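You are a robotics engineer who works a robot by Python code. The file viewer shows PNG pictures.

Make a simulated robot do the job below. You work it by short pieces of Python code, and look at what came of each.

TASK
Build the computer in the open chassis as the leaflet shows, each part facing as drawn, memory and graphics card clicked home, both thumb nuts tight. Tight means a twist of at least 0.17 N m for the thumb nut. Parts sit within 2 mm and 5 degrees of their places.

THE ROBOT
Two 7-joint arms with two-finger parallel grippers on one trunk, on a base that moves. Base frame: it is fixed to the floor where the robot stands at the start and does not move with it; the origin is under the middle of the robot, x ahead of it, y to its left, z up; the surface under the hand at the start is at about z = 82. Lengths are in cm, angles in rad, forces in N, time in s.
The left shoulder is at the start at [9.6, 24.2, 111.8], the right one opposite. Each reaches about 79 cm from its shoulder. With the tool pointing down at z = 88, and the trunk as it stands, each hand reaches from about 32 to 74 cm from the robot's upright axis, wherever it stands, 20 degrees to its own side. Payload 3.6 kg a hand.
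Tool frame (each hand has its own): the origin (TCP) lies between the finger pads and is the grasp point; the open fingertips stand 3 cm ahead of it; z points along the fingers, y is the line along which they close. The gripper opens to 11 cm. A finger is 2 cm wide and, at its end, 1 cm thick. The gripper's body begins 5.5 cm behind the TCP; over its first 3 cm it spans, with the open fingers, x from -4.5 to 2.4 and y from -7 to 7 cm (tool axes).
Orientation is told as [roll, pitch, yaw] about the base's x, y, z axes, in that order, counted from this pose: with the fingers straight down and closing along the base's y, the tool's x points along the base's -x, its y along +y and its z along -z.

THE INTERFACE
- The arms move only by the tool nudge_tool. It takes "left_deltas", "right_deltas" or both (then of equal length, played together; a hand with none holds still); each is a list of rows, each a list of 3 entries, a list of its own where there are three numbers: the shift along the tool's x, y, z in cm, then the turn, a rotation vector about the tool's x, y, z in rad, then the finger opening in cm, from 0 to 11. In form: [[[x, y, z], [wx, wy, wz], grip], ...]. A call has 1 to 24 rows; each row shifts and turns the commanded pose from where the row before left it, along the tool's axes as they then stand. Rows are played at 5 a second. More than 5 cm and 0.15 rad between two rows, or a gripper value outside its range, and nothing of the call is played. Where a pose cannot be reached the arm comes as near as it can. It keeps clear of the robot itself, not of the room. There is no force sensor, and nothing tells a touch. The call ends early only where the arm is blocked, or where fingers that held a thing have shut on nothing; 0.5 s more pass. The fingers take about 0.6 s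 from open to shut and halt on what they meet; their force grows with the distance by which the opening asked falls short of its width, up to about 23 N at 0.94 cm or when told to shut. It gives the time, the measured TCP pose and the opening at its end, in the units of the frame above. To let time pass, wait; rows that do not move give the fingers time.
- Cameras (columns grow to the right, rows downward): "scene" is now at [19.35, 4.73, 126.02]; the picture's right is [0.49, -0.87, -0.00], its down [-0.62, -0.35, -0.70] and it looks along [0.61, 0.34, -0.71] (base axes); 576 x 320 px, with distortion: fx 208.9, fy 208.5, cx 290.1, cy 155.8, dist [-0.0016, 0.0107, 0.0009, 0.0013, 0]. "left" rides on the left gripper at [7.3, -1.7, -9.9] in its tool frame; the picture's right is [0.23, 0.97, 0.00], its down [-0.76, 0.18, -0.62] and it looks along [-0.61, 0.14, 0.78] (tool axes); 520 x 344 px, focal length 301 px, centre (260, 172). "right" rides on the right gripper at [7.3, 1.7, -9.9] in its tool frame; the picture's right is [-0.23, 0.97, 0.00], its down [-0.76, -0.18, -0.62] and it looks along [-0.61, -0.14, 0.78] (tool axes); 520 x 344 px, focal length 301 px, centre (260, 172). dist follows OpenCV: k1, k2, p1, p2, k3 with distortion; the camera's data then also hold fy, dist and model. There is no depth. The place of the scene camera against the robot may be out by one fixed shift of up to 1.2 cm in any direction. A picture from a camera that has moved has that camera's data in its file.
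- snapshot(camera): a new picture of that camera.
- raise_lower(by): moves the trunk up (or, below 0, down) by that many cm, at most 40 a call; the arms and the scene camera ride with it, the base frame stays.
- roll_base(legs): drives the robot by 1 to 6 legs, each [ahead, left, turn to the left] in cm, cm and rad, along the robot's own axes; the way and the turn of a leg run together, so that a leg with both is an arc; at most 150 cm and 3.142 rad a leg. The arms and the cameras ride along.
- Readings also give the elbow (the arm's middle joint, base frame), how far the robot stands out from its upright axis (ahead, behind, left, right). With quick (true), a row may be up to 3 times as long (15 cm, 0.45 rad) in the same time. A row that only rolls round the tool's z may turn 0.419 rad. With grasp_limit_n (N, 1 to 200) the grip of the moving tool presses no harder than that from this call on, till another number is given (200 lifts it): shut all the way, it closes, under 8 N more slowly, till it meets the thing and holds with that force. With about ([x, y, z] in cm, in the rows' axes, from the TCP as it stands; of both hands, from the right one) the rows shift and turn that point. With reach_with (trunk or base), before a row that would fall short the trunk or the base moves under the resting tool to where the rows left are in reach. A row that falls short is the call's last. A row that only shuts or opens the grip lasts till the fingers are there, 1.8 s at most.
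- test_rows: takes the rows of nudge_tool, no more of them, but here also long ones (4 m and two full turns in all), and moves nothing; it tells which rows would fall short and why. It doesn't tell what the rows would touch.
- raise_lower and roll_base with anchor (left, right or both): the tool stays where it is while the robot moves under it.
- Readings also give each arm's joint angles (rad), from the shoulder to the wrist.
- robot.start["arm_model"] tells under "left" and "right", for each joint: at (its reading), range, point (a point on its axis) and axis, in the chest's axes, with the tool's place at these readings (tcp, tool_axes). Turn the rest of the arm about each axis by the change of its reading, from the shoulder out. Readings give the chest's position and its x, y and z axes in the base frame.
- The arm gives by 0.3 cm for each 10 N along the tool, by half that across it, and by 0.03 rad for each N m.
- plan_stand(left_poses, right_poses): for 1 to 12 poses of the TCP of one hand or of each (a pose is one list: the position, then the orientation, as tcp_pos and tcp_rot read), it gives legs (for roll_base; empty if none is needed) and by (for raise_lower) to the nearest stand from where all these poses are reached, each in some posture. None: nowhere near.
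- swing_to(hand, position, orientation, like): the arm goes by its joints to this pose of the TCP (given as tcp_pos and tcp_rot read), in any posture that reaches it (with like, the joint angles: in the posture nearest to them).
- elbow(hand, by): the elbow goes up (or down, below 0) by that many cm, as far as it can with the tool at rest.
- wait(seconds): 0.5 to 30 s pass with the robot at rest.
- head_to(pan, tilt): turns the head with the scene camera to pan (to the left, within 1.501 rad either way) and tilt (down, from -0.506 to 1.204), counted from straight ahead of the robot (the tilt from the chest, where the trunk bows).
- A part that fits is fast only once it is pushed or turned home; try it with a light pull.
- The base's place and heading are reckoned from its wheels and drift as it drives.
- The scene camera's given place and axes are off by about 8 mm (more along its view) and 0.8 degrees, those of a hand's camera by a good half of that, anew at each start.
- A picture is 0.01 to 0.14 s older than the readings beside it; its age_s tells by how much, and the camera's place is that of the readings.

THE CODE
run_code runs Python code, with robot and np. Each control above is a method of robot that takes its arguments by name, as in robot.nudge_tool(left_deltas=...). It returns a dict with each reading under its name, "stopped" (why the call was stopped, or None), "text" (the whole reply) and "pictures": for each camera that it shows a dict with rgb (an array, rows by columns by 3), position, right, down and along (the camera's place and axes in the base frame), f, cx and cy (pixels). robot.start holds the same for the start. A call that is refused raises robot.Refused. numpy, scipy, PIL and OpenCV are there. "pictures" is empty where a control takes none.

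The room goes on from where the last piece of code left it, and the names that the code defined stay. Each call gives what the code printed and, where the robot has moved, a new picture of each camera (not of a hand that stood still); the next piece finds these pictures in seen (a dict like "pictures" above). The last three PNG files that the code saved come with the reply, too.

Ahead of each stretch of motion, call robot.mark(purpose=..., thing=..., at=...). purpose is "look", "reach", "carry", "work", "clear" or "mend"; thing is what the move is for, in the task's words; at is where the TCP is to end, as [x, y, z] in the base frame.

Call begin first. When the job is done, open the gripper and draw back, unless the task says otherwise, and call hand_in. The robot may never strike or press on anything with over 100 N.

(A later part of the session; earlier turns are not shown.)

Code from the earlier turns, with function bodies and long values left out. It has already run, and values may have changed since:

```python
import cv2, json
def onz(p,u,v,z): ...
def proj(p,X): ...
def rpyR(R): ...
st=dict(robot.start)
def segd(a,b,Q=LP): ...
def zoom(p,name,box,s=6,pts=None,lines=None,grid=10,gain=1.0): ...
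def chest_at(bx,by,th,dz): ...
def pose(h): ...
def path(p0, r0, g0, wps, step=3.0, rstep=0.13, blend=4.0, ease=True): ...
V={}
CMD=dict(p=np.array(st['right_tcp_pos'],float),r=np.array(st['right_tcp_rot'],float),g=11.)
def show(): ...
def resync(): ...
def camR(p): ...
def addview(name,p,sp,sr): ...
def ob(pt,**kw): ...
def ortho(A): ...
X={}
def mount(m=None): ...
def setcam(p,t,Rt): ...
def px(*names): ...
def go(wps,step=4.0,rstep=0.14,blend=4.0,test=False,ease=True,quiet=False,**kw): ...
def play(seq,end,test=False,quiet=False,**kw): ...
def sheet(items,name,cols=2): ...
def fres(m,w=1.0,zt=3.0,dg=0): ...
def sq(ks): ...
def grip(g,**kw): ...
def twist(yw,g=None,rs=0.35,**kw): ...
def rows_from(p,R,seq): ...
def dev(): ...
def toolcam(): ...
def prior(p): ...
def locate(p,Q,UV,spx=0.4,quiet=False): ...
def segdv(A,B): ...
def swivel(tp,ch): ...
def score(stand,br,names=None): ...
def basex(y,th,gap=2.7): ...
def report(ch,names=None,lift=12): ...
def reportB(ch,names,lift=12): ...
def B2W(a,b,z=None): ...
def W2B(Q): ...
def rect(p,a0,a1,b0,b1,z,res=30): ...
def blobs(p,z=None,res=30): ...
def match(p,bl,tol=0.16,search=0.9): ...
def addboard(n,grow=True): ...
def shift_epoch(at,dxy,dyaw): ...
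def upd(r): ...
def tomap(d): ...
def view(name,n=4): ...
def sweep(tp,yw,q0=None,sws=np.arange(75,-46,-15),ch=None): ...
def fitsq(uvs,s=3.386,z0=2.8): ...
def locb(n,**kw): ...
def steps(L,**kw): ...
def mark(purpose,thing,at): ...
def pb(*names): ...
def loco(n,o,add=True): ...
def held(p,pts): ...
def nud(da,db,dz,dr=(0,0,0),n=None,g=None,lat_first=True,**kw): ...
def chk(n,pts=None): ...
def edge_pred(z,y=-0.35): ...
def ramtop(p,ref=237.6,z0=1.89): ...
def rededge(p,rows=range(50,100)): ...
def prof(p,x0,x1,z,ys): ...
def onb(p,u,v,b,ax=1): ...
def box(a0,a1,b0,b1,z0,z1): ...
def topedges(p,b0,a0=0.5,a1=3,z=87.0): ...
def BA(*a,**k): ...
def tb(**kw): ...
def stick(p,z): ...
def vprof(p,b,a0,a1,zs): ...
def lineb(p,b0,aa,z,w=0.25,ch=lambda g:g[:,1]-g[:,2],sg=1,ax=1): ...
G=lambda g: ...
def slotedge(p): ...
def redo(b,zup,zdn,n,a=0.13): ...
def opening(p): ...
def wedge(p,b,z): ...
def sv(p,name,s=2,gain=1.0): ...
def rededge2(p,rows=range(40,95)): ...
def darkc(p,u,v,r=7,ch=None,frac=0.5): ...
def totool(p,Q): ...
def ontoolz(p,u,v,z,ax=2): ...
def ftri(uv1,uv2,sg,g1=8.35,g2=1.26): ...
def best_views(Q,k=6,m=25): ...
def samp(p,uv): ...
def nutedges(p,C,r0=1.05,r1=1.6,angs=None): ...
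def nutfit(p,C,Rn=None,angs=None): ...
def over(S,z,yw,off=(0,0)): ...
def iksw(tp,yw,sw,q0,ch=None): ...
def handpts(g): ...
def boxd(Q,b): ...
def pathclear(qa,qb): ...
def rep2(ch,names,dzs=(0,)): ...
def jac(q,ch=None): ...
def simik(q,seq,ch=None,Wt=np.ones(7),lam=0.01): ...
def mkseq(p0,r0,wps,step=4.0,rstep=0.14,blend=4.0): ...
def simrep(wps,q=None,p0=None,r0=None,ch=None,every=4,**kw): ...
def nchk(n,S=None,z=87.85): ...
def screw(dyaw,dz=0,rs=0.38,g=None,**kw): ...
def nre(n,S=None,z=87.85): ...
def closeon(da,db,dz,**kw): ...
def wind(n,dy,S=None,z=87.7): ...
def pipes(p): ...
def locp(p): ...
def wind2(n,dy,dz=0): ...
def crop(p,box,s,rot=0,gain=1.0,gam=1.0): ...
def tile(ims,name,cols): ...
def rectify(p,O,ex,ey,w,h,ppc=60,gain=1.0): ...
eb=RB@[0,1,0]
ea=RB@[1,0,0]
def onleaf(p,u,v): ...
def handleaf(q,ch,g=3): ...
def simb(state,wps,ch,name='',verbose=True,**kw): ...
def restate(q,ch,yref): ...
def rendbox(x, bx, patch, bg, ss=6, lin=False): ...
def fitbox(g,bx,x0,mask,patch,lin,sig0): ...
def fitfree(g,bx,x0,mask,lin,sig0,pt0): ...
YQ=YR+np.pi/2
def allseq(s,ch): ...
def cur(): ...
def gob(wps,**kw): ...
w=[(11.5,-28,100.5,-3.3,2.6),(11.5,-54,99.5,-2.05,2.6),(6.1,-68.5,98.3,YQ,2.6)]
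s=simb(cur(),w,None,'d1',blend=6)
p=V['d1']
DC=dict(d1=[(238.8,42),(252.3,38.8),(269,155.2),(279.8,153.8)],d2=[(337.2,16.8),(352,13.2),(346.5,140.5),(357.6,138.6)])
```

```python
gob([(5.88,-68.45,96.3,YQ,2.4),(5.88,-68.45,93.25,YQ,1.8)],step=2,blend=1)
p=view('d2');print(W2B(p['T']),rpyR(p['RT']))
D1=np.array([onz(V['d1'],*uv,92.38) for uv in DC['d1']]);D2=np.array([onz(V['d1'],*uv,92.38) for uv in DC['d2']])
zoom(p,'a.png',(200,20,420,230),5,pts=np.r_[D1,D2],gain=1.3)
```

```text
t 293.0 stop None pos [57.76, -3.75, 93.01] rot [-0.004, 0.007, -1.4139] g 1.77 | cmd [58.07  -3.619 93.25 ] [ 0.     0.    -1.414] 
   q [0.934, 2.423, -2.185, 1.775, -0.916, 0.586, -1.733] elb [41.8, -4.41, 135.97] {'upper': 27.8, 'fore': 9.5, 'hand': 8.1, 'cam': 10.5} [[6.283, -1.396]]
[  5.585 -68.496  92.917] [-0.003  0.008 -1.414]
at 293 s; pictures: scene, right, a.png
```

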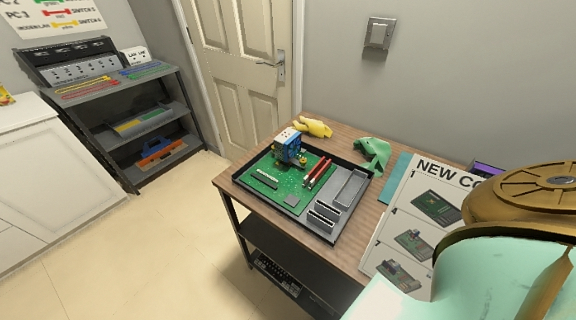

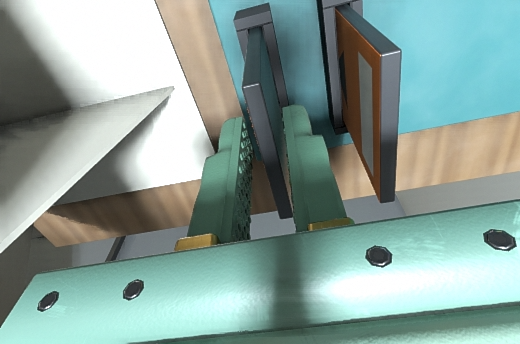

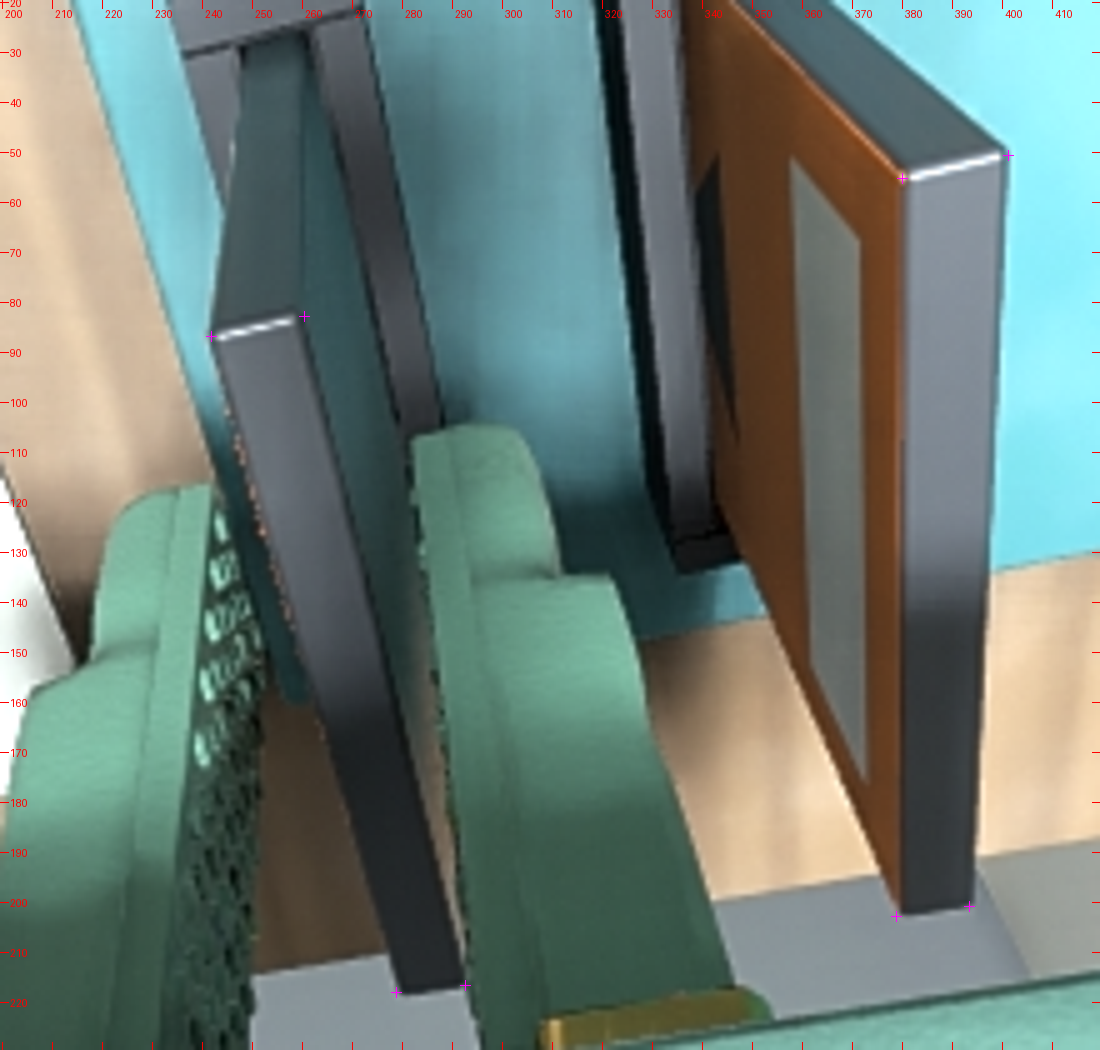

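```python
c=W2B(CMD['p']);r=CMD['r']
steps([(B2W(c[0]+0.13,c[1]-0.1,c[2]),r,1.5),(B2W(c[0]+0.13,c[1]-0.1,c[2]),r,0)])
p=view('d3');print(W2B(p['T']),rpyR(p['RT']))
c=W2B(CMD['p'])
wF=[(c[0],c[1],98.5,YQ,0),(7,-56,104,YQ,0),(10,-44,104.3,YQ,0),(9.5,-30,104,YQ,0),(0,-21.2,101,YQ,0),(-14.5,-21.3,99.3,YQ,0),(-14.5,-21.3,98.2,YQ,0)]
s=simb(cur(),wF,None,'bayF',blend=3);_=simb(s,[(-14.5,-21.3,93,YQ)],None,'down')
sheet([('d3',(232,72,272,102),16,dict(gain=1.4,grid=5)),('d3',(262,200,302,230),16,dict(gain=1.6,grid=5))],'a.png',2)
```

```text
t 293.6 stop None pos [57.99, -3.92, 92.95] rot [-0.002, 0.007, -1.4139] g 0.67 | cmd [58.214 -3.697 93.25 ] [ 0.     0.    -1.414] 
   q [0.941, 2.423, -2.187, 1.766, -0.916, 0.592, -1.74] elb [42.04, -4.31, 135.93] {'upper': 27.8, 'fore': 9.6, 'hand': 8.2, 'cam': 10.6} [[6.283, -1.396]]
[  5.745 -68.708  92.946] [-0.002  0.008 -1.415]
   bayF   26 [-0.46  2.57 -0.03  2.4  -1.55  0.53  0.66] clr [28.4 10.8  8.4  3.4] err 0.02 lim [2] minq2 2.43
   down   2 [-0.68  2.56  0.    2.34 -1.88  0.47  0.98] clr [27.9 19.1 13.8  8.4] err 0.00 lim [2] minq2 2.56
at 294 s; pictures: scene, right, a.png
```

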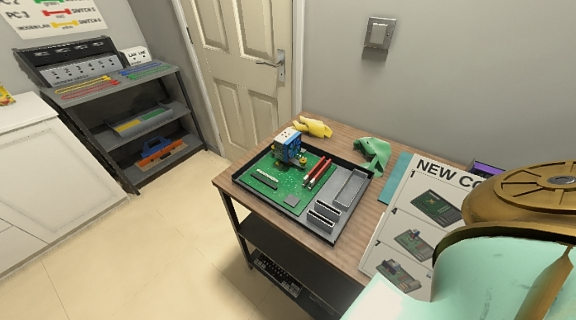

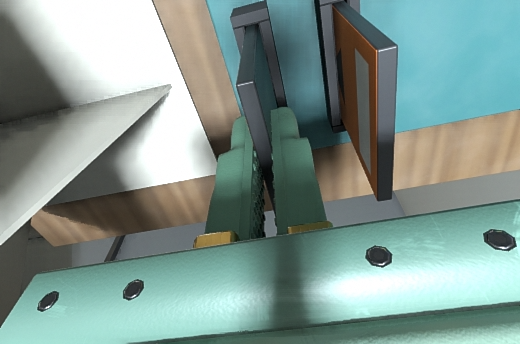

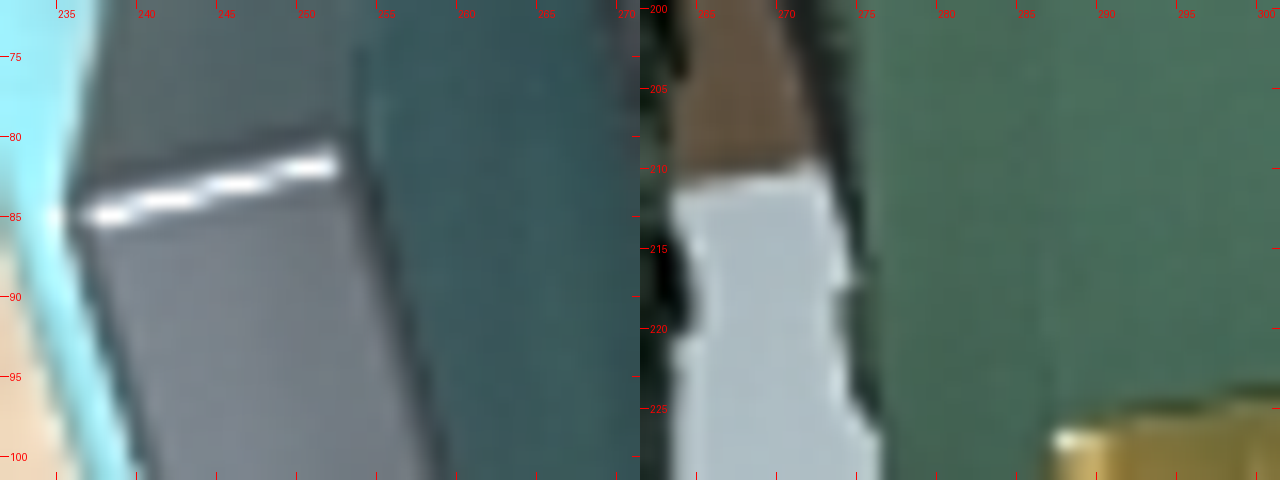

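```python
mark('carry','drive',B2W(-14.69,-21.47,93.1))
wF=[(c[0],c[1],98.5,YQ,0),(8,-57,104,YQ,0),(10.3,-44,104.3,YQ,0),(9.5,-30,104,YQ,0),(0,-21.2,101,YQ,0),(-14.5,-21.3,99.5,YQ,0),(-14.5,-21.3,98.2,YQ,0)]
gob(wF,step=3,blend=2)
p=locb('d4');print(W2B(p['T']),rpyR(p['RT']));zoom(p,'a.png',(0,0,520,344),3,pts=[X[k] for k in X if k.startswith(('bB','bF','pb_','psu'))],grid=50)
```

```text
t 299.9 stop None pos [30.23, 39.56, 98.22] rot [-0.004, 0.001, -1.4149] g 0.67 | cmd [30.569 39.765 98.2  ] [ 0.     0.    -1.414] 
   q [-0.463, 2.29, 0.106, 2.412, -1.782, 0.874, 0.627] elb [45.42, 26.31, 137.96] {'upper': 26.6, 'fore': 20.6, 'hand': 14.7, 'cam': 23.0} [[2.618, -3.665]]
Traceback (most recent call last):
  File "code217", line 4, in <module>
    p=locb('d4');print(W2B(p['T']),rpyR(p['RT']));zoom(p,'a.png',(0,0,520,344),3,pts=[X[k] for k in X if k.startswith(('bB','bF','pb_','psu'))],grid=50)
  File "code44", line 4, in locb
    p=view(n);bl=blobs(p);mt,_=match(p,bl);mt=[(i,k) for i,k in mt if k in X]
                               ~~~~~^^^^^^
  File "code40", line 23, in match
    d=Mq[None,:,:2]-Bq[:,None,:2];same=Bs[:,None]==Ms[None];cand=d[(np.linalg.norm(d,axis=2)<search)&same]
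                    ~~^^^^^^^^^^^
IndexError: too many indices for array: array is 1-dimensional, but 2 were indexed
at 300 s; pictures: scene, right
```

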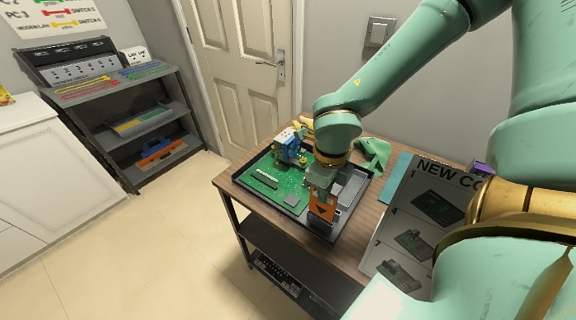

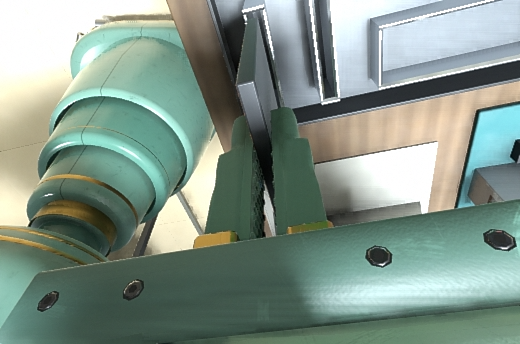

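```python
p=V['d4'];print(W2B(p['T']),rpyR(p['RT']));PB=[X[k] for k in X if k.startswith(('bB','bF','pb_','psu'))]
sheet([('d4',(228,0,288,50),13,dict(gain=1.2,grid=5,pts=PB)),('d4',(300,75,360,120),13,dict(gain=1.2,grid=5,pts=PB)),('d4',(355,5,415,55),13,dict(gain=1.0,grid=5,pts=PB)),('d4',(228,60,288,110),13,dict(gain=1.2,grid=5,pts=PB))],'a.png',2)
sheet([('e1',(395,15,495,65),12,dict(gain=1.2,grid=5,pts=PB))],'b.png',1)
```

```text
[-14.818 -21.435  98.217] [-0.004  0.002 -1.415]
at 300 s; pictures: a.png, b.png
```

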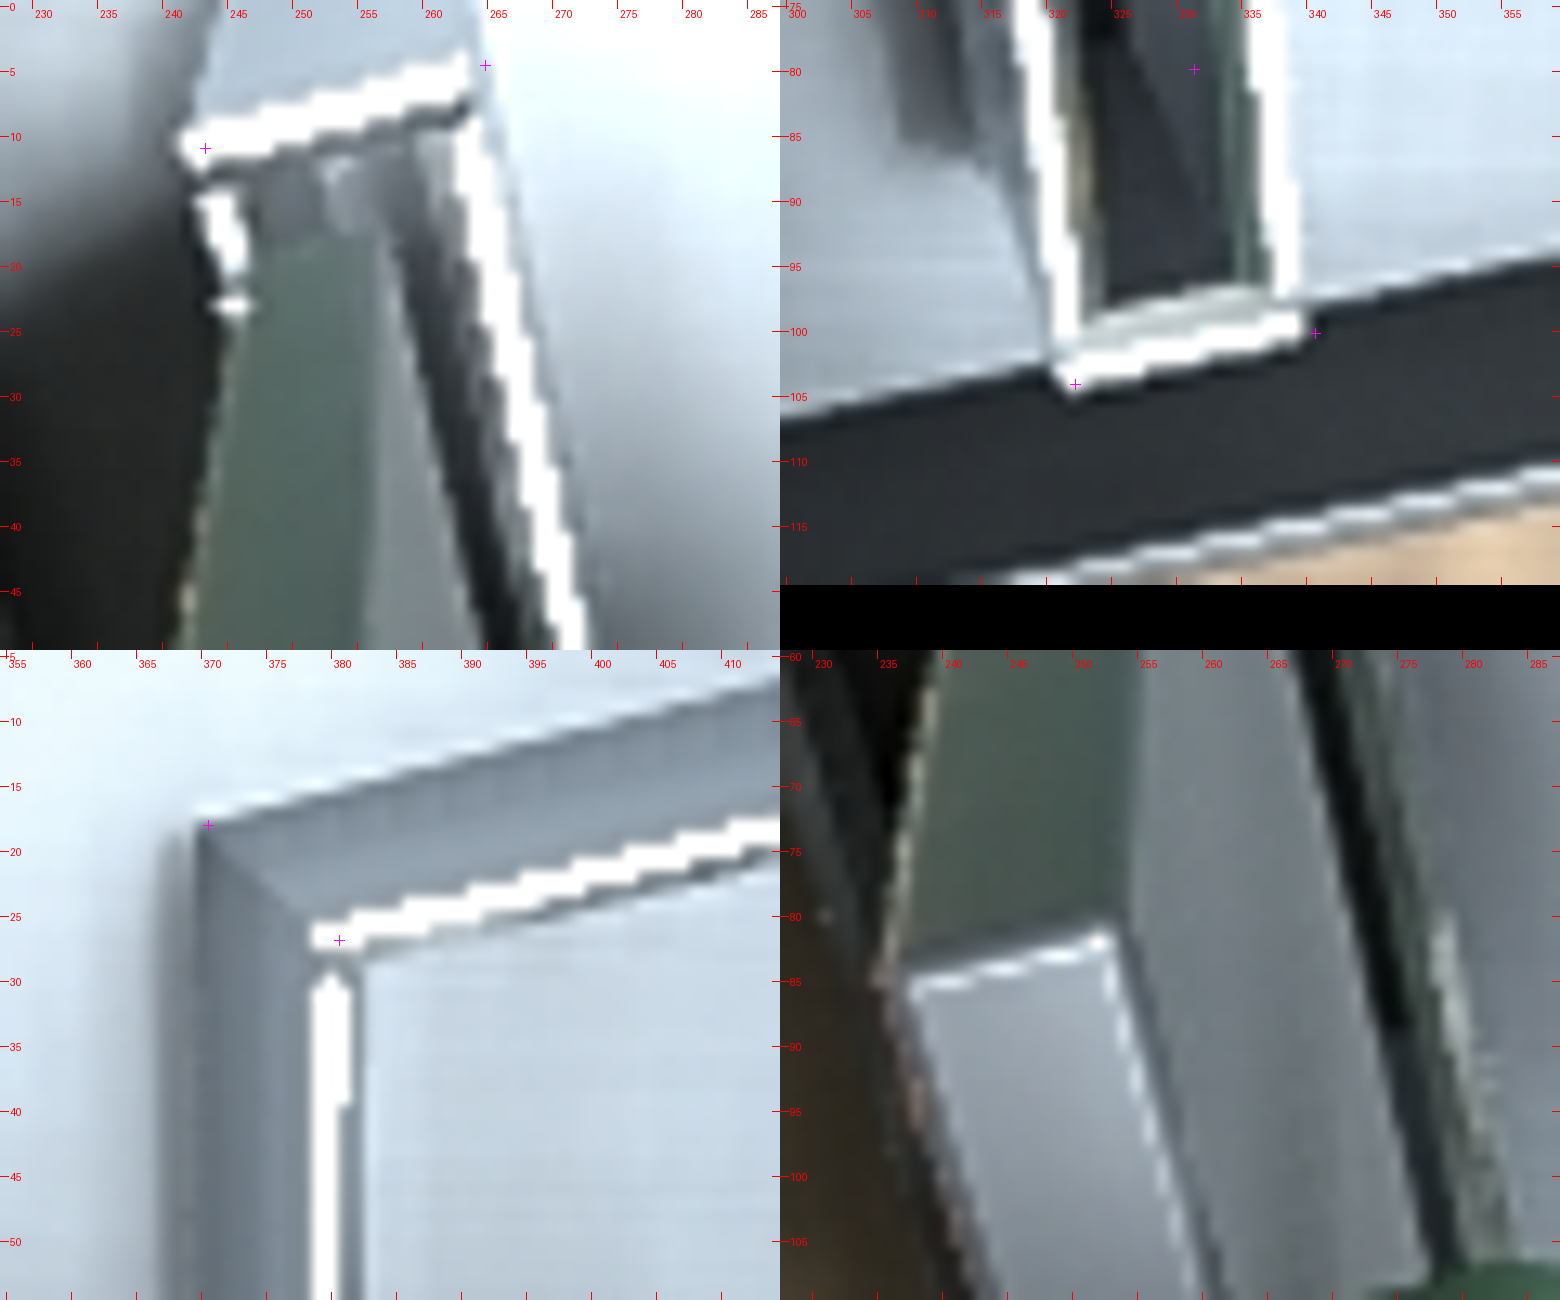

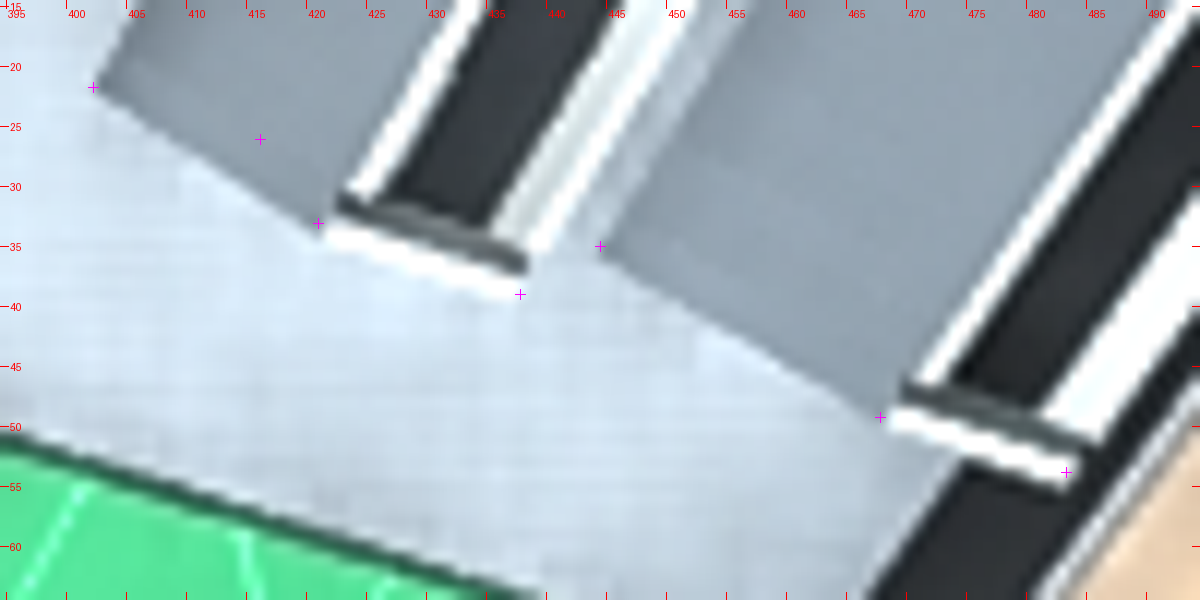

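```python
p=loco('d4',dict(bF_fl=(241.8,10.2),bF_bl=(263.6,4.0),bB_fr=(321.2,104.3),bB_br=(339.6,100.2),pb_ofl=(369.7,18),pb_fl=(379,26)),add=False)
top=ontoolz(p,245,83.5,0.56);bot=ontoolz(p,251.7,18.3,10.52);print(top,bot)
DRV=np.array([bot,bot-[6.985,0,0]]);print(held(p,DRV),held(p,DRV).mean(0))
print('bay near end',W2B(onz(p,241.8,10.2,86.5)),W2B(onz(p,263.6,4.0,86.5)),'B far',W2B(onz(p,321.2,104.3,86.5)),W2B(onz(p,339.6,100.2,86.5)))
```

```text
located [30.36  39.542 98.193] [-0.003  0.002 -1.415] shift [ 0.084 -0.039 -0.024] rms 0.3 n 6
in board frame [-14.741 -21.487  98.193] cmd [-14.5 -21.3  98.2]
[ 3.436 -0.041  0.56 ] [ 3.452 -0.021 10.52 ]
[[-14.791 -18.012  87.681]
 [-14.8   -24.997  87.666]] [-14.796 -21.505  87.673]
bay near end [-15.377 -17.641  86.5  ] [-13.949 -17.624  86.5  ] B far [-11.185 -25.327  86.5  ] [ -9.785 -25.312  86.5  ]
at 300 s; pictures: none, as the robot has not moved
```

```python
def track(p0,p1,keys,r=9):
    # locate p1 from patches of p0 around known points (planar warp), iterated
    for it in range(3):
        Q=[];UV=[]
        for k in keys:
            P_=X[k] if isinstance(k,str) else k;ppc=p0['f']/np.linalg.norm(P_-p0['position'])*3;w=2*r*3/ppc;s=5*3/ppc
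            u,v=proj(p1,[P_])[0];u0,v0=proj(p0,[P_])[0]
            if not(8<u<512 and 6<v<270-0.155*u and 8<u0<512 and 6<v0):continue
            A=rectify(p0,P_-ea*w/2-eb*w/2,ea,eb,w,w,ppc);B=rectify(p1,P_-(ea+eb)*(w/2+s),ea,eb,w+2*s,w+2*s,ppc)
            m=cv2.matchTemplate(B,A,cv2.TM_CCOEFF_NORMED);j,i=np.unravel_index(m.argmax(),m.shape)
            if m.max()>0.75:Q.append(P_);UV.append(proj(p1,[P_+ea*(i/ppc-s)+eb*(j/ppc-s)])[0])
        locate(p1,Q,UV,spx=0.5,quiet=it<2)
    print('   T',W2B(p1['T']),'cmd',W2B(CMD['p']),'lag %.2f'%(p1['T'][2]-CMD['p'][2]));return p1
nud(0.12,0.03,-1.7,n=3,quiet=True)
KB=['bF_fl','bB_fr','bB_br','pb_ofl','pb_fl','pb_fr']
p=track(V['d4'],view('d5'),KB);print(held(p,DRV).mean(0));zoom(p,'a.png',(215,0,305,110),8,gain=1.2)
```

```text
located [30.509 39.489 96.418] [-0.002  0.003 -1.415] shift [ 0.016 -0.028  0.041] rms 0.1 n 6
   T [-14.602 -21.563  96.418] cmd [-14.38 -21.27  96.5 ] lag -0.08
[-14.648 -21.575  85.898]
at 302 s; pictures: scene, right, a.png
```

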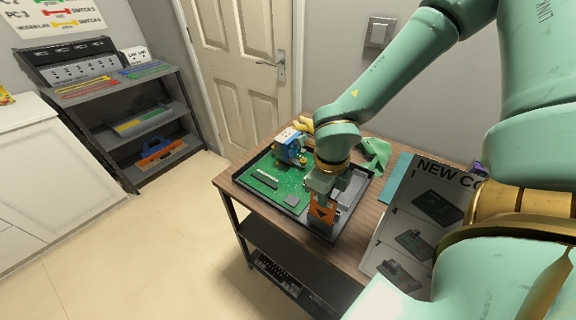

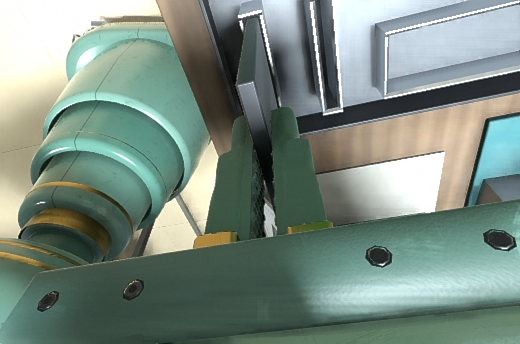

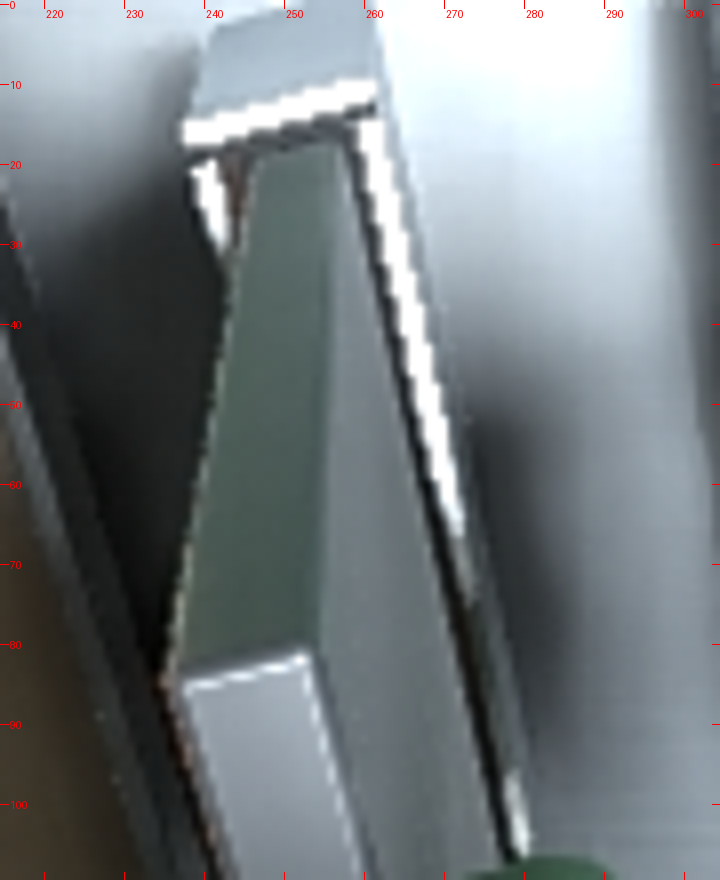

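```python
nud(-0.02,0.08,-3.65,n=5)
p=track(V['d4'],view('d6'),KB);print(held(p,DRV).mean(0),rpyR(p['RT']));zoom(p,'a.png',(215,0,305,110),8,gain=1.2,pts=[p['T']+p['RT']@top])
```

```text
t 303.0 stop None pos [30.44, 39.59, 92.9] rot [-0.004, 0.001, -1.4149] g 0.67 | cmd [30.65  39.889 92.85 ] [ 0.     0.    -1.414] 
   q [-0.702, 2.283, 0.152, 2.354, -1.995, 0.799, 0.803] elb [45.74, 29.96, 134.18] {'upper': 24.7, 'fore': 17.5, 'hand': 13.6, 'cam': 21.8} [[2.443, -4.014]]
located [30.476 39.523 92.807] [-0.003  0.002 -1.417] shift [-0.019 -0.106 -0.006] rms 2.59 n 4
   T [-14.63  -21.524  92.807] cmd [-14.4  -21.19  92.85] lag -0.04
[-14.681 -21.548  82.287] [-0.003  0.002 -1.417]
at 303 s; pictures: scene, right, a.png
```

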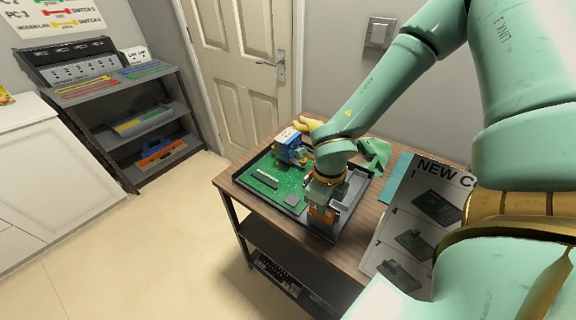

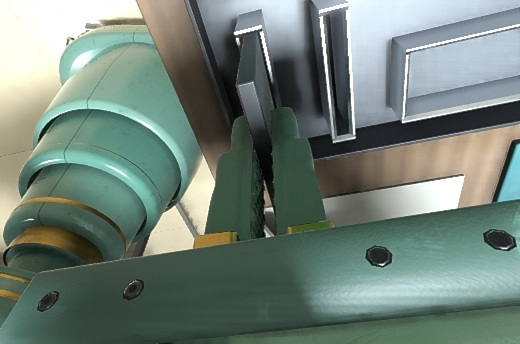

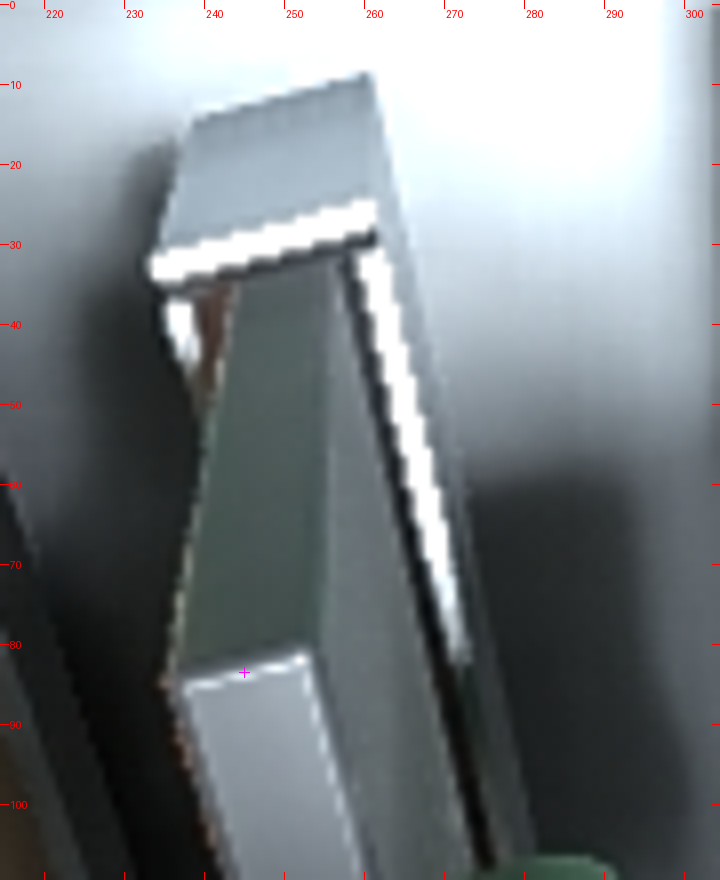

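```python
mark('work','drive',CMD['p']-[0,0,0.45])
nud(0,0,-0.5,n=1)
p=view('d7');print(W2B(p['T']),W2B(prior(V['d6'])[0]))
sheet([('d6',(215,0,305,110),8,dict(gain=1.2)),('d7',(215,0,305,110),8,dict(gain=1.2))],'a.png',2)
```

```text
t 303.6 stop None pos [30.21, 39.44, 92.66] rot [0.002, 0.005, -1.4159] g 0.67 | cmd [30.65  39.889 92.35 ] [ 0.     0.    -1.414] 
   q [-0.71, 2.286, 0.157, 2.356, -2.012, 0.803, 0.822] elb [45.79, 30.03, 134.65] {'upper': 24.8, 'fore': 17.7, 'hand': 13.7, 'cam': 21.8} [[2.443, -4.014]]
[-14.875 -21.516  92.748] [-14.594 -21.423  92.813]
at 304 s; pictures: scene, a.png
```

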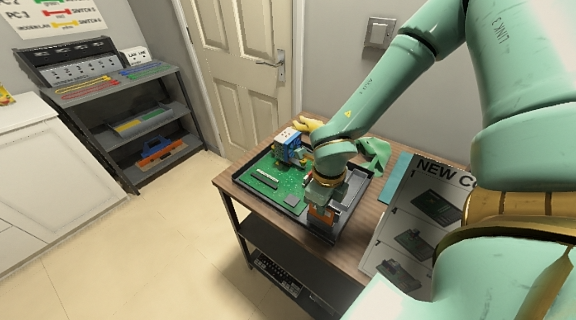

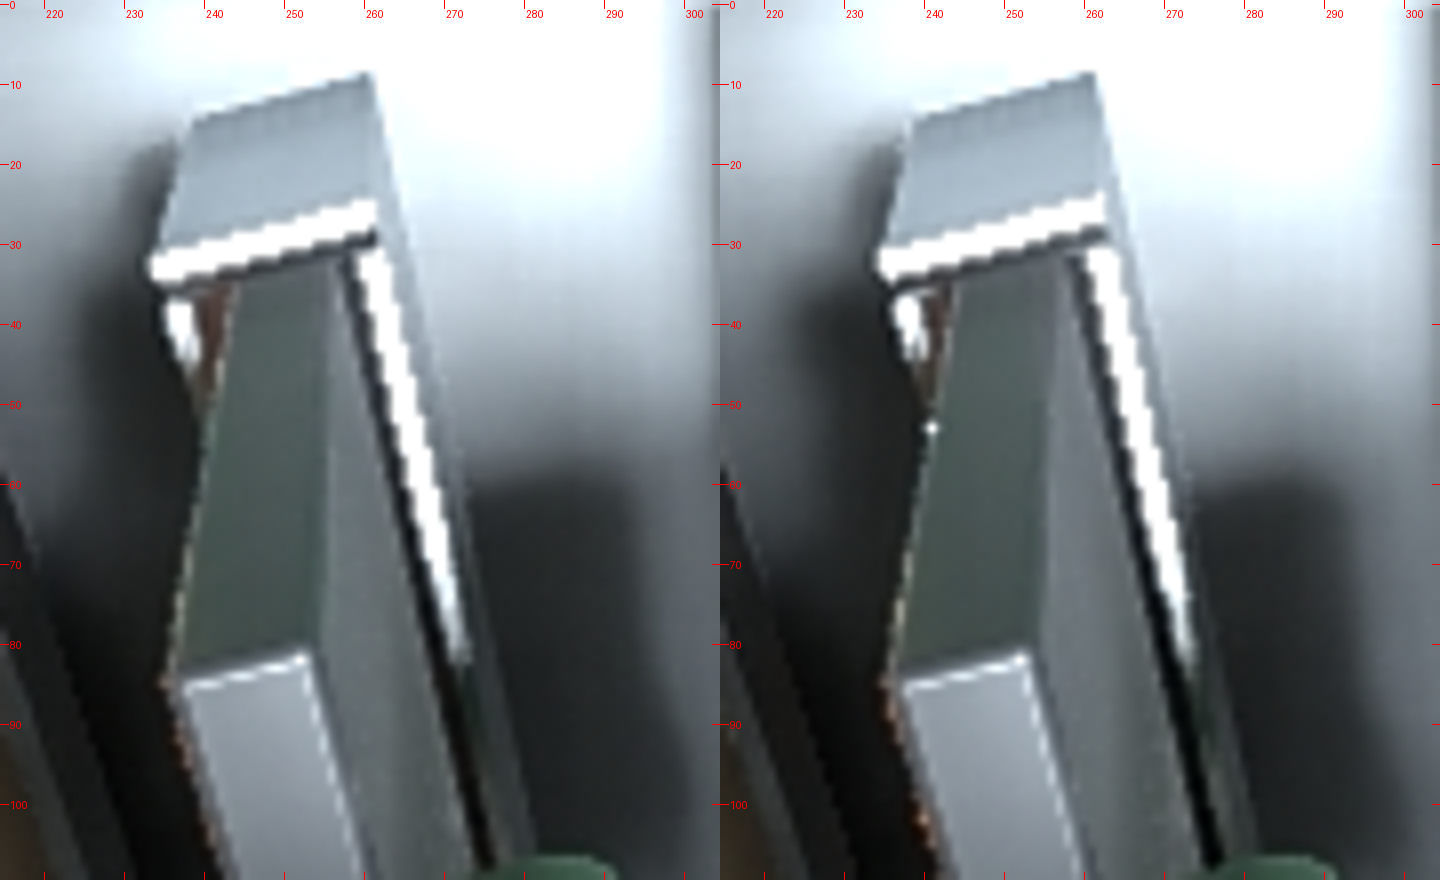

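```python
mark('clear','drive',B2W(-14.4,-21.2,98))
c=W2B(CMD['p'])
steps([(B2W(c[0],c[1],92.8),YQ,0),(B2W(c[0],c[1],92.85),YQ,1.9),(B2W(c[0],c[1],92.85),YQ,1.9)],quiet=True)
mark('reach','second drive',B2W(10.47,-68.65,93.0))
w=[(c[0],c[1],98.6,YQ,1.9),(0,-21.5,99,YQ,2.4),(12,-30,99,YQ,2.4),(11.5,-56,99,YQ,2.4),(10.72,-68.5,98.6,YQ,2.4),(10.72,-68.5,93.25,YQ,2.2)]
_=simb(cur(),w,None,'d2',blend=3)
gob(w,step=4,blend=2.5)
p=view('d8');print(W2B(p['T']),rpyR(p['RT']));zoom(p,'a.png',(200,20,340,230),5,pts=D2,gain=1.3)
```

```text
d2     27 [ 1.05  2.37 -2.12  1.58 -1.05  0.79 -1.73] clr [25.2 13.5 11.9  5.7] err 0.01 lim [] minq2 2.09
t 309.2 stop None pos [62.73, -3.42, 92.99] rot [-0.001, 0.005, -1.4159] g 2.23 | cmd [62.859 -2.911 93.25 ] [ 0.     0.    -1.414] 
   q [1.056, 2.37, -2.138, 1.573, -1.028, 0.787, -1.759] elb [42.99, -4.73, 133.27] {'upper': 26.1, 'fore': 13.2, 'hand': 12.9, 'cam': 15.0} [[6.109, -1.222]]
[ 10.545 -68.932  92.999] [-0.     0.006 -1.416]
at 309 s; pictures: scene, right, a.png
```

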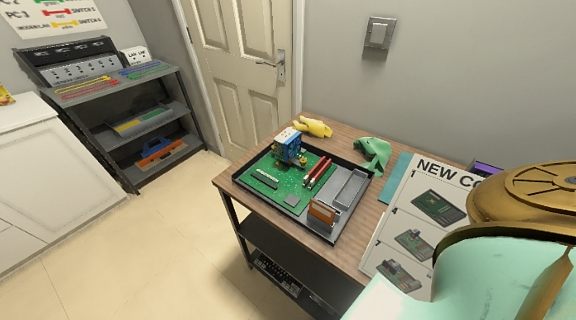

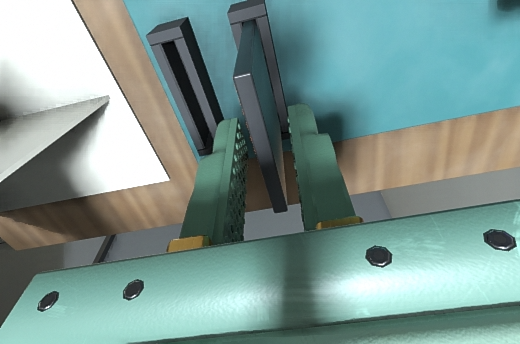

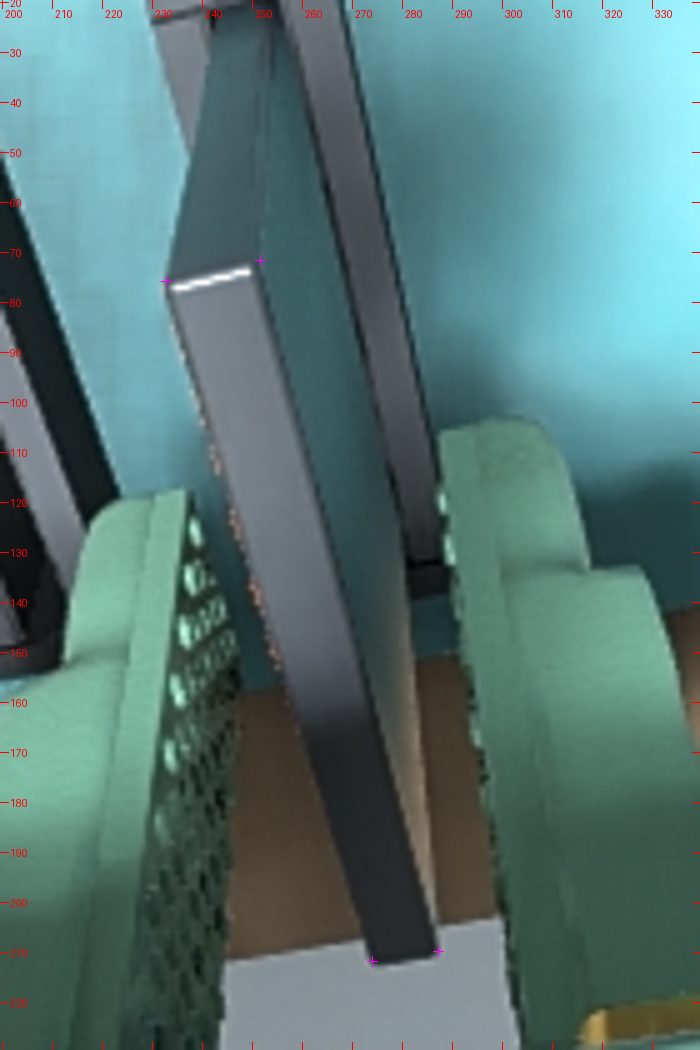

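```python
c=W2B(CMD['p']);r=CMD['r']
steps([(B2W(c[0]-0.05,c[1]+0.2,c[2]),r,1.7),(B2W(c[0]-0.05,c[1]+0.2,c[2]),r,0)]);p=view('d9')
assert 0.5<st['right_gripper_width']<0.8
mark('carry','second drive',B2W(-10.485,-21.47,92.85));c=W2B(CMD['p'])
wF=[(c[0],c[1],98.5,YQ,0),(10.8,-57,104,YQ,0),(10.8,-44,104.3,YQ,0),(9.5,-30,104,YQ,0),(0,-21.2,100.7,YQ,0),(-10.22,-21.22,99.3,YQ,0),(-10.22,-21.22,97.8,YQ,0)]
s=simb(cur(),wF,None,'bayB',blend=2);_=simb(s,[(-10.2,-21.2,92.5,YQ)],None,'down')
gob(wF,step=3,blend=2)
p=track(V['d4'],view('d10'),['bB_br','pb_ofl','pb_fl','pb_fr'])
sheet([('d10',(228,0,288,50),13,dict(gain=1.2,grid=5,pts=PB)),('d10',(228,60,288,110),13,dict(gain=1.2,grid=5,pts=PB))],'a.png',2)
```

```text
t 310.4 stop None pos [62.64, -3.25, 92.94] rot [-0.001, 0.0, -1.4189] g 0.63 | cmd [62.778 -2.722 93.25 ] [ 0.     0.    -1.414] 
   q [1.044, 2.368, -2.133, 1.587, -1.031, 0.775, -1.74] elb [43.22, -4.42, 133.25] {'upper': 26.2, 'fore': 13.1, 'hand': 12.8, 'cam': 14.9} [[6.109, -1.396]]
   bayB   24 [-0.44  2.57 -0.17  2.3  -1.34  0.46  0.36] clr [27.  14.4 11.2  3.8] err 0.01 lim [2] minq2 2.32
   down   2 [-0.66  2.57 -0.14  2.25 -1.64  0.35  0.7 ] clr [28.  16.6 13.6  8.5] err 0.00 lim [2] minq2 2.57
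t 315.7 stop None pos [34.28, 40.43, 97.66] rot [-0.001, 0.003, -1.4159] g 0.63 | cmd [34.784 40.513 97.8  ] [ 0.     0.    -1.414] 
   q [-0.405, 2.334, -0.068, 2.321, -1.642, 0.738, 0.45] elb [44.86, 26.07, 139.73] {'upper': 27.4, 'fore': 18.7, 'hand': 13.6, 'cam': 21.7} [[2.618, -3.316]]
located [34.4   40.334 97.691] [-0.001  0.005 -1.417] shift [ 0.055 -0.083  0.036] rms 0.15 n 2
   T [-10.627 -21.337  97.691] cmd [-10.22 -21.22  97.8 ] lag -0.11
at 316 s; pictures: scene, right, a.png
```

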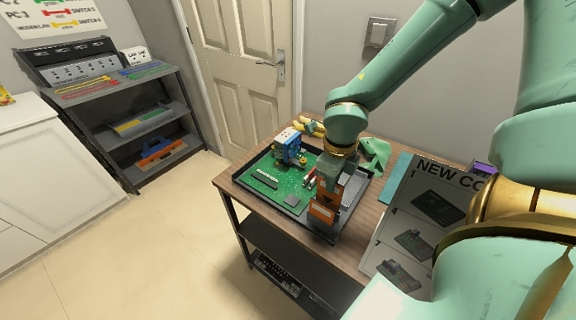

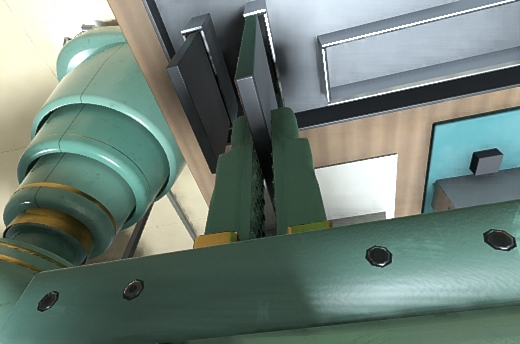

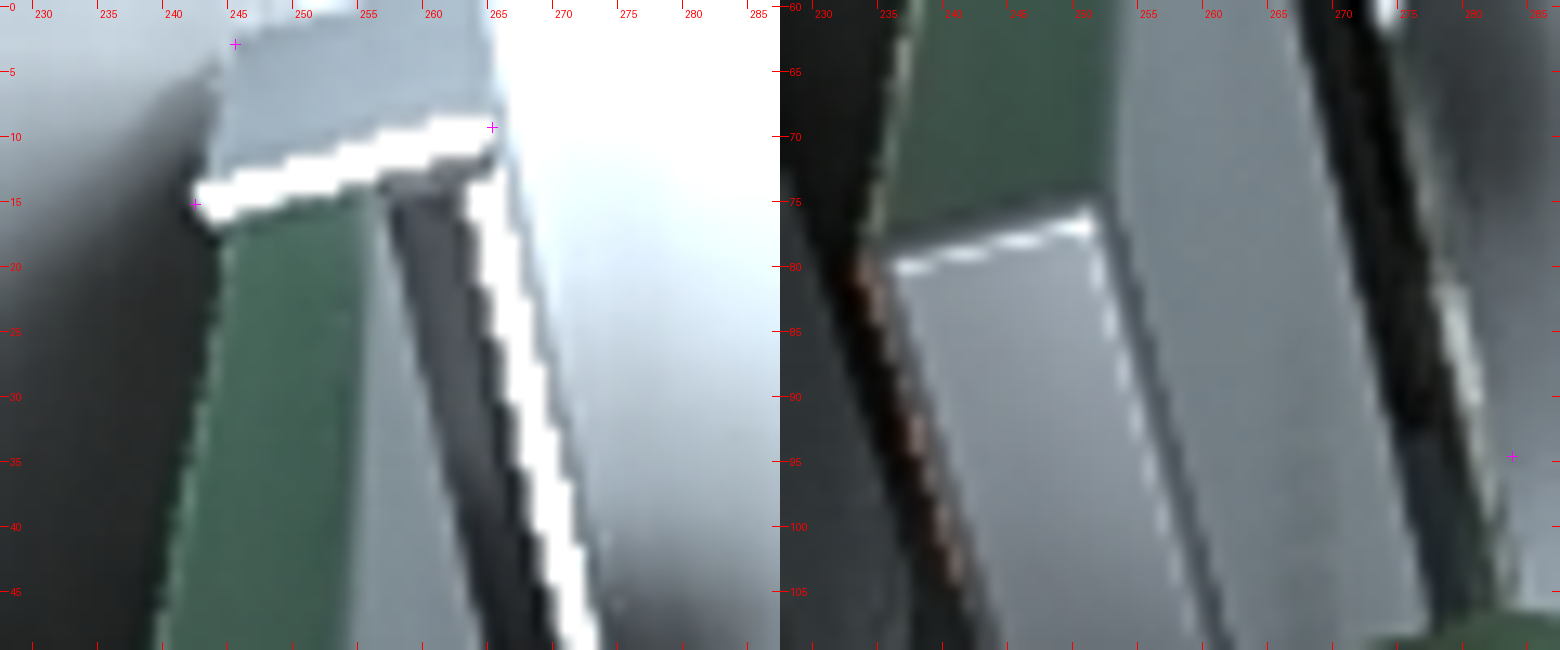

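```python
p=V['d10']
top=ontoolz(p,243.8,78.3,0.58);bot=ontoolz(p,250.6,15.0,10.4);print(top,bot)
DRV=np.array([bot,bot-[6.985,0,0]]);print(held(p,DRV),held(p,DRV).mean(0))
print('bay near end',W2B(onz(p,242.8,14.6,86.5)),W2B(onz(p,265.3,8.7,86.5)))
```

```text
[ 3.62  -0.035  0.58 ] [ 3.667 -0.032 10.4  ]
[[-10.654 -17.622  87.308]
 [-10.673 -24.607  87.276]] [-10.663 -21.115  87.292]
bay near end [-11.184 -17.633  86.5  ] [ -9.739 -17.642  86.5  ]
at 316 s; pictures: none, as the robot has not moved
```

```python
nud(0.17,-0.34,-0.5,n=2,quiet=True)
KB=['bB_bl','bF_fl','pb_ofl','pb_fl','pb_fr']
p=track(V['d10'],view('d11'),KB);F=held(p,DRV).mean(0);print(F);zoom(p,'a.png',(215,0,305,110),8,gain=1.2)
```

```text
located [34.728 39.957 97.227] [-0.001  0.004 -1.416] shift [ 0.119 -0.012  0.035] rms 0.13 n 4
   T [-10.362 -21.761  97.227] cmd [-10.05 -21.56  97.3 ] lag -0.07
[-10.408 -21.549  86.827]
at 317 s; pictures: scene, right, a.png
```

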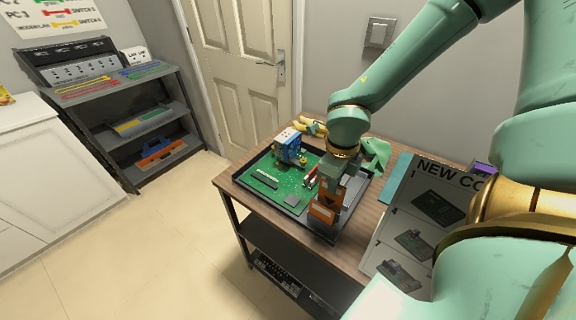

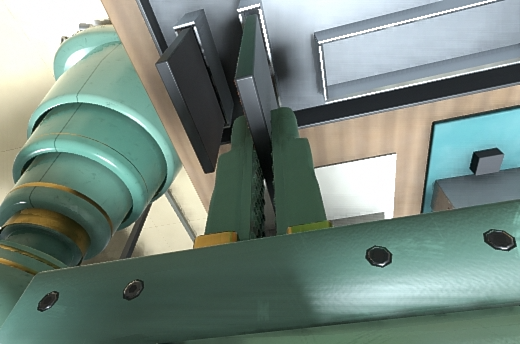

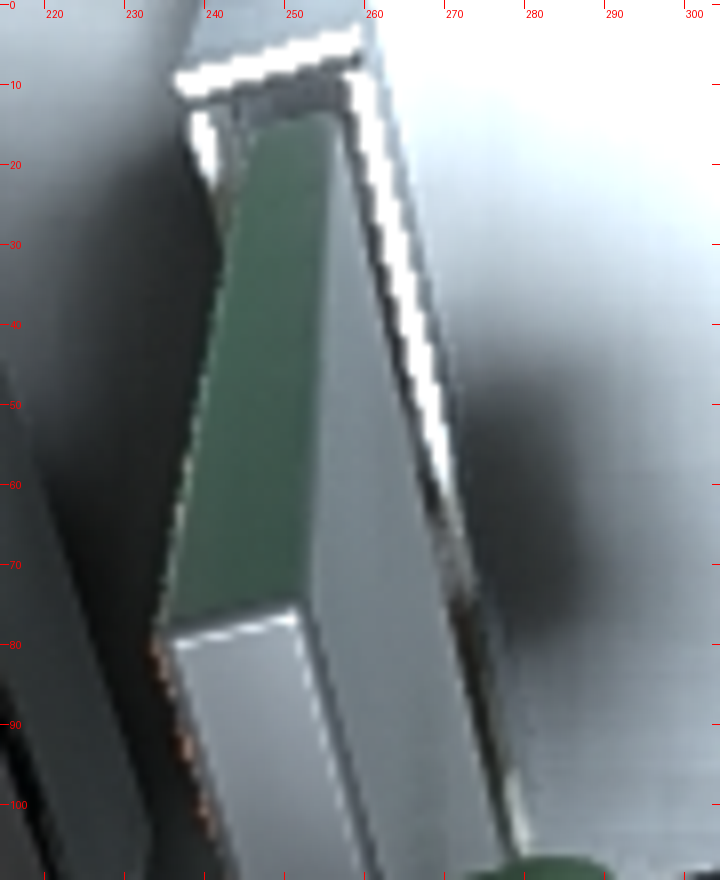

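```python
nud(-0.06,0.07,-1.2,n=2,quiet=True)
p=track(V['d11'],view('d12'),KB);print(held(p,DRV).mean(0))
assert p['T'][2]-CMD['p'][2]<0.15
A,B=[V[n]['rgb'][72:86,236:253].mean(2) for n in('d11','d12')];print(A.argmax(0).mean(),B.argmax(0).mean());assert abs(A.argmax(0).mean()-B.argmax(0).mean())<1.5
nud(0,0,-3.7,n=5)
p=track(V['d12'],view('d13'),KB);print(held(p,DRV).mean(0))
sheet([('d7',(215,0,305,110),8,dict(gain=1.2)),('d13',(215,0,305,110),8,dict(gain=1.2,pts=[p['T']+p['RT']@top]))],'a.png',2)
```

```text
located [34.612 39.951 96.014] [-0.002  0.004 -1.416] shift [ 0.042 -0.05  -0.011] rms 0.07 n 4
   T [-10.477 -21.749  96.014] cmd [-10.11 -21.49  96.1 ] lag -0.09
[-10.525 -21.53   85.615]
6.647058823529412 6.705882352941177
t 318.9 stop None pos [34.48, 39.92, 92.93] rot [0.005, 0.005, -1.4149] g 0.63 | cmd [34.934 40.264 92.4  ] [ 0.     0.    -1.414] 
   q [-0.611, 2.309, -0.023, 2.281, -1.862, 0.663, 0.656] elb [45.69, 28.73, 136.12] {'upper': 25.9, 'fore': 16.0, 'hand': 12.9, 'cam': 20.6} [[2.618, -3.84]]
located [34.535 39.936 92.897] [ 0.006  0.006 -1.416] shift [ 0.009 -0.019  0.018] rms 0.01 n 4
   T [-10.555 -21.751  92.897] cmd [-10.11 -21.49  92.4 ] lag 0.50
[-10.526 -21.516  82.498]
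at 319 s; pictures: scene, right, a.png
```

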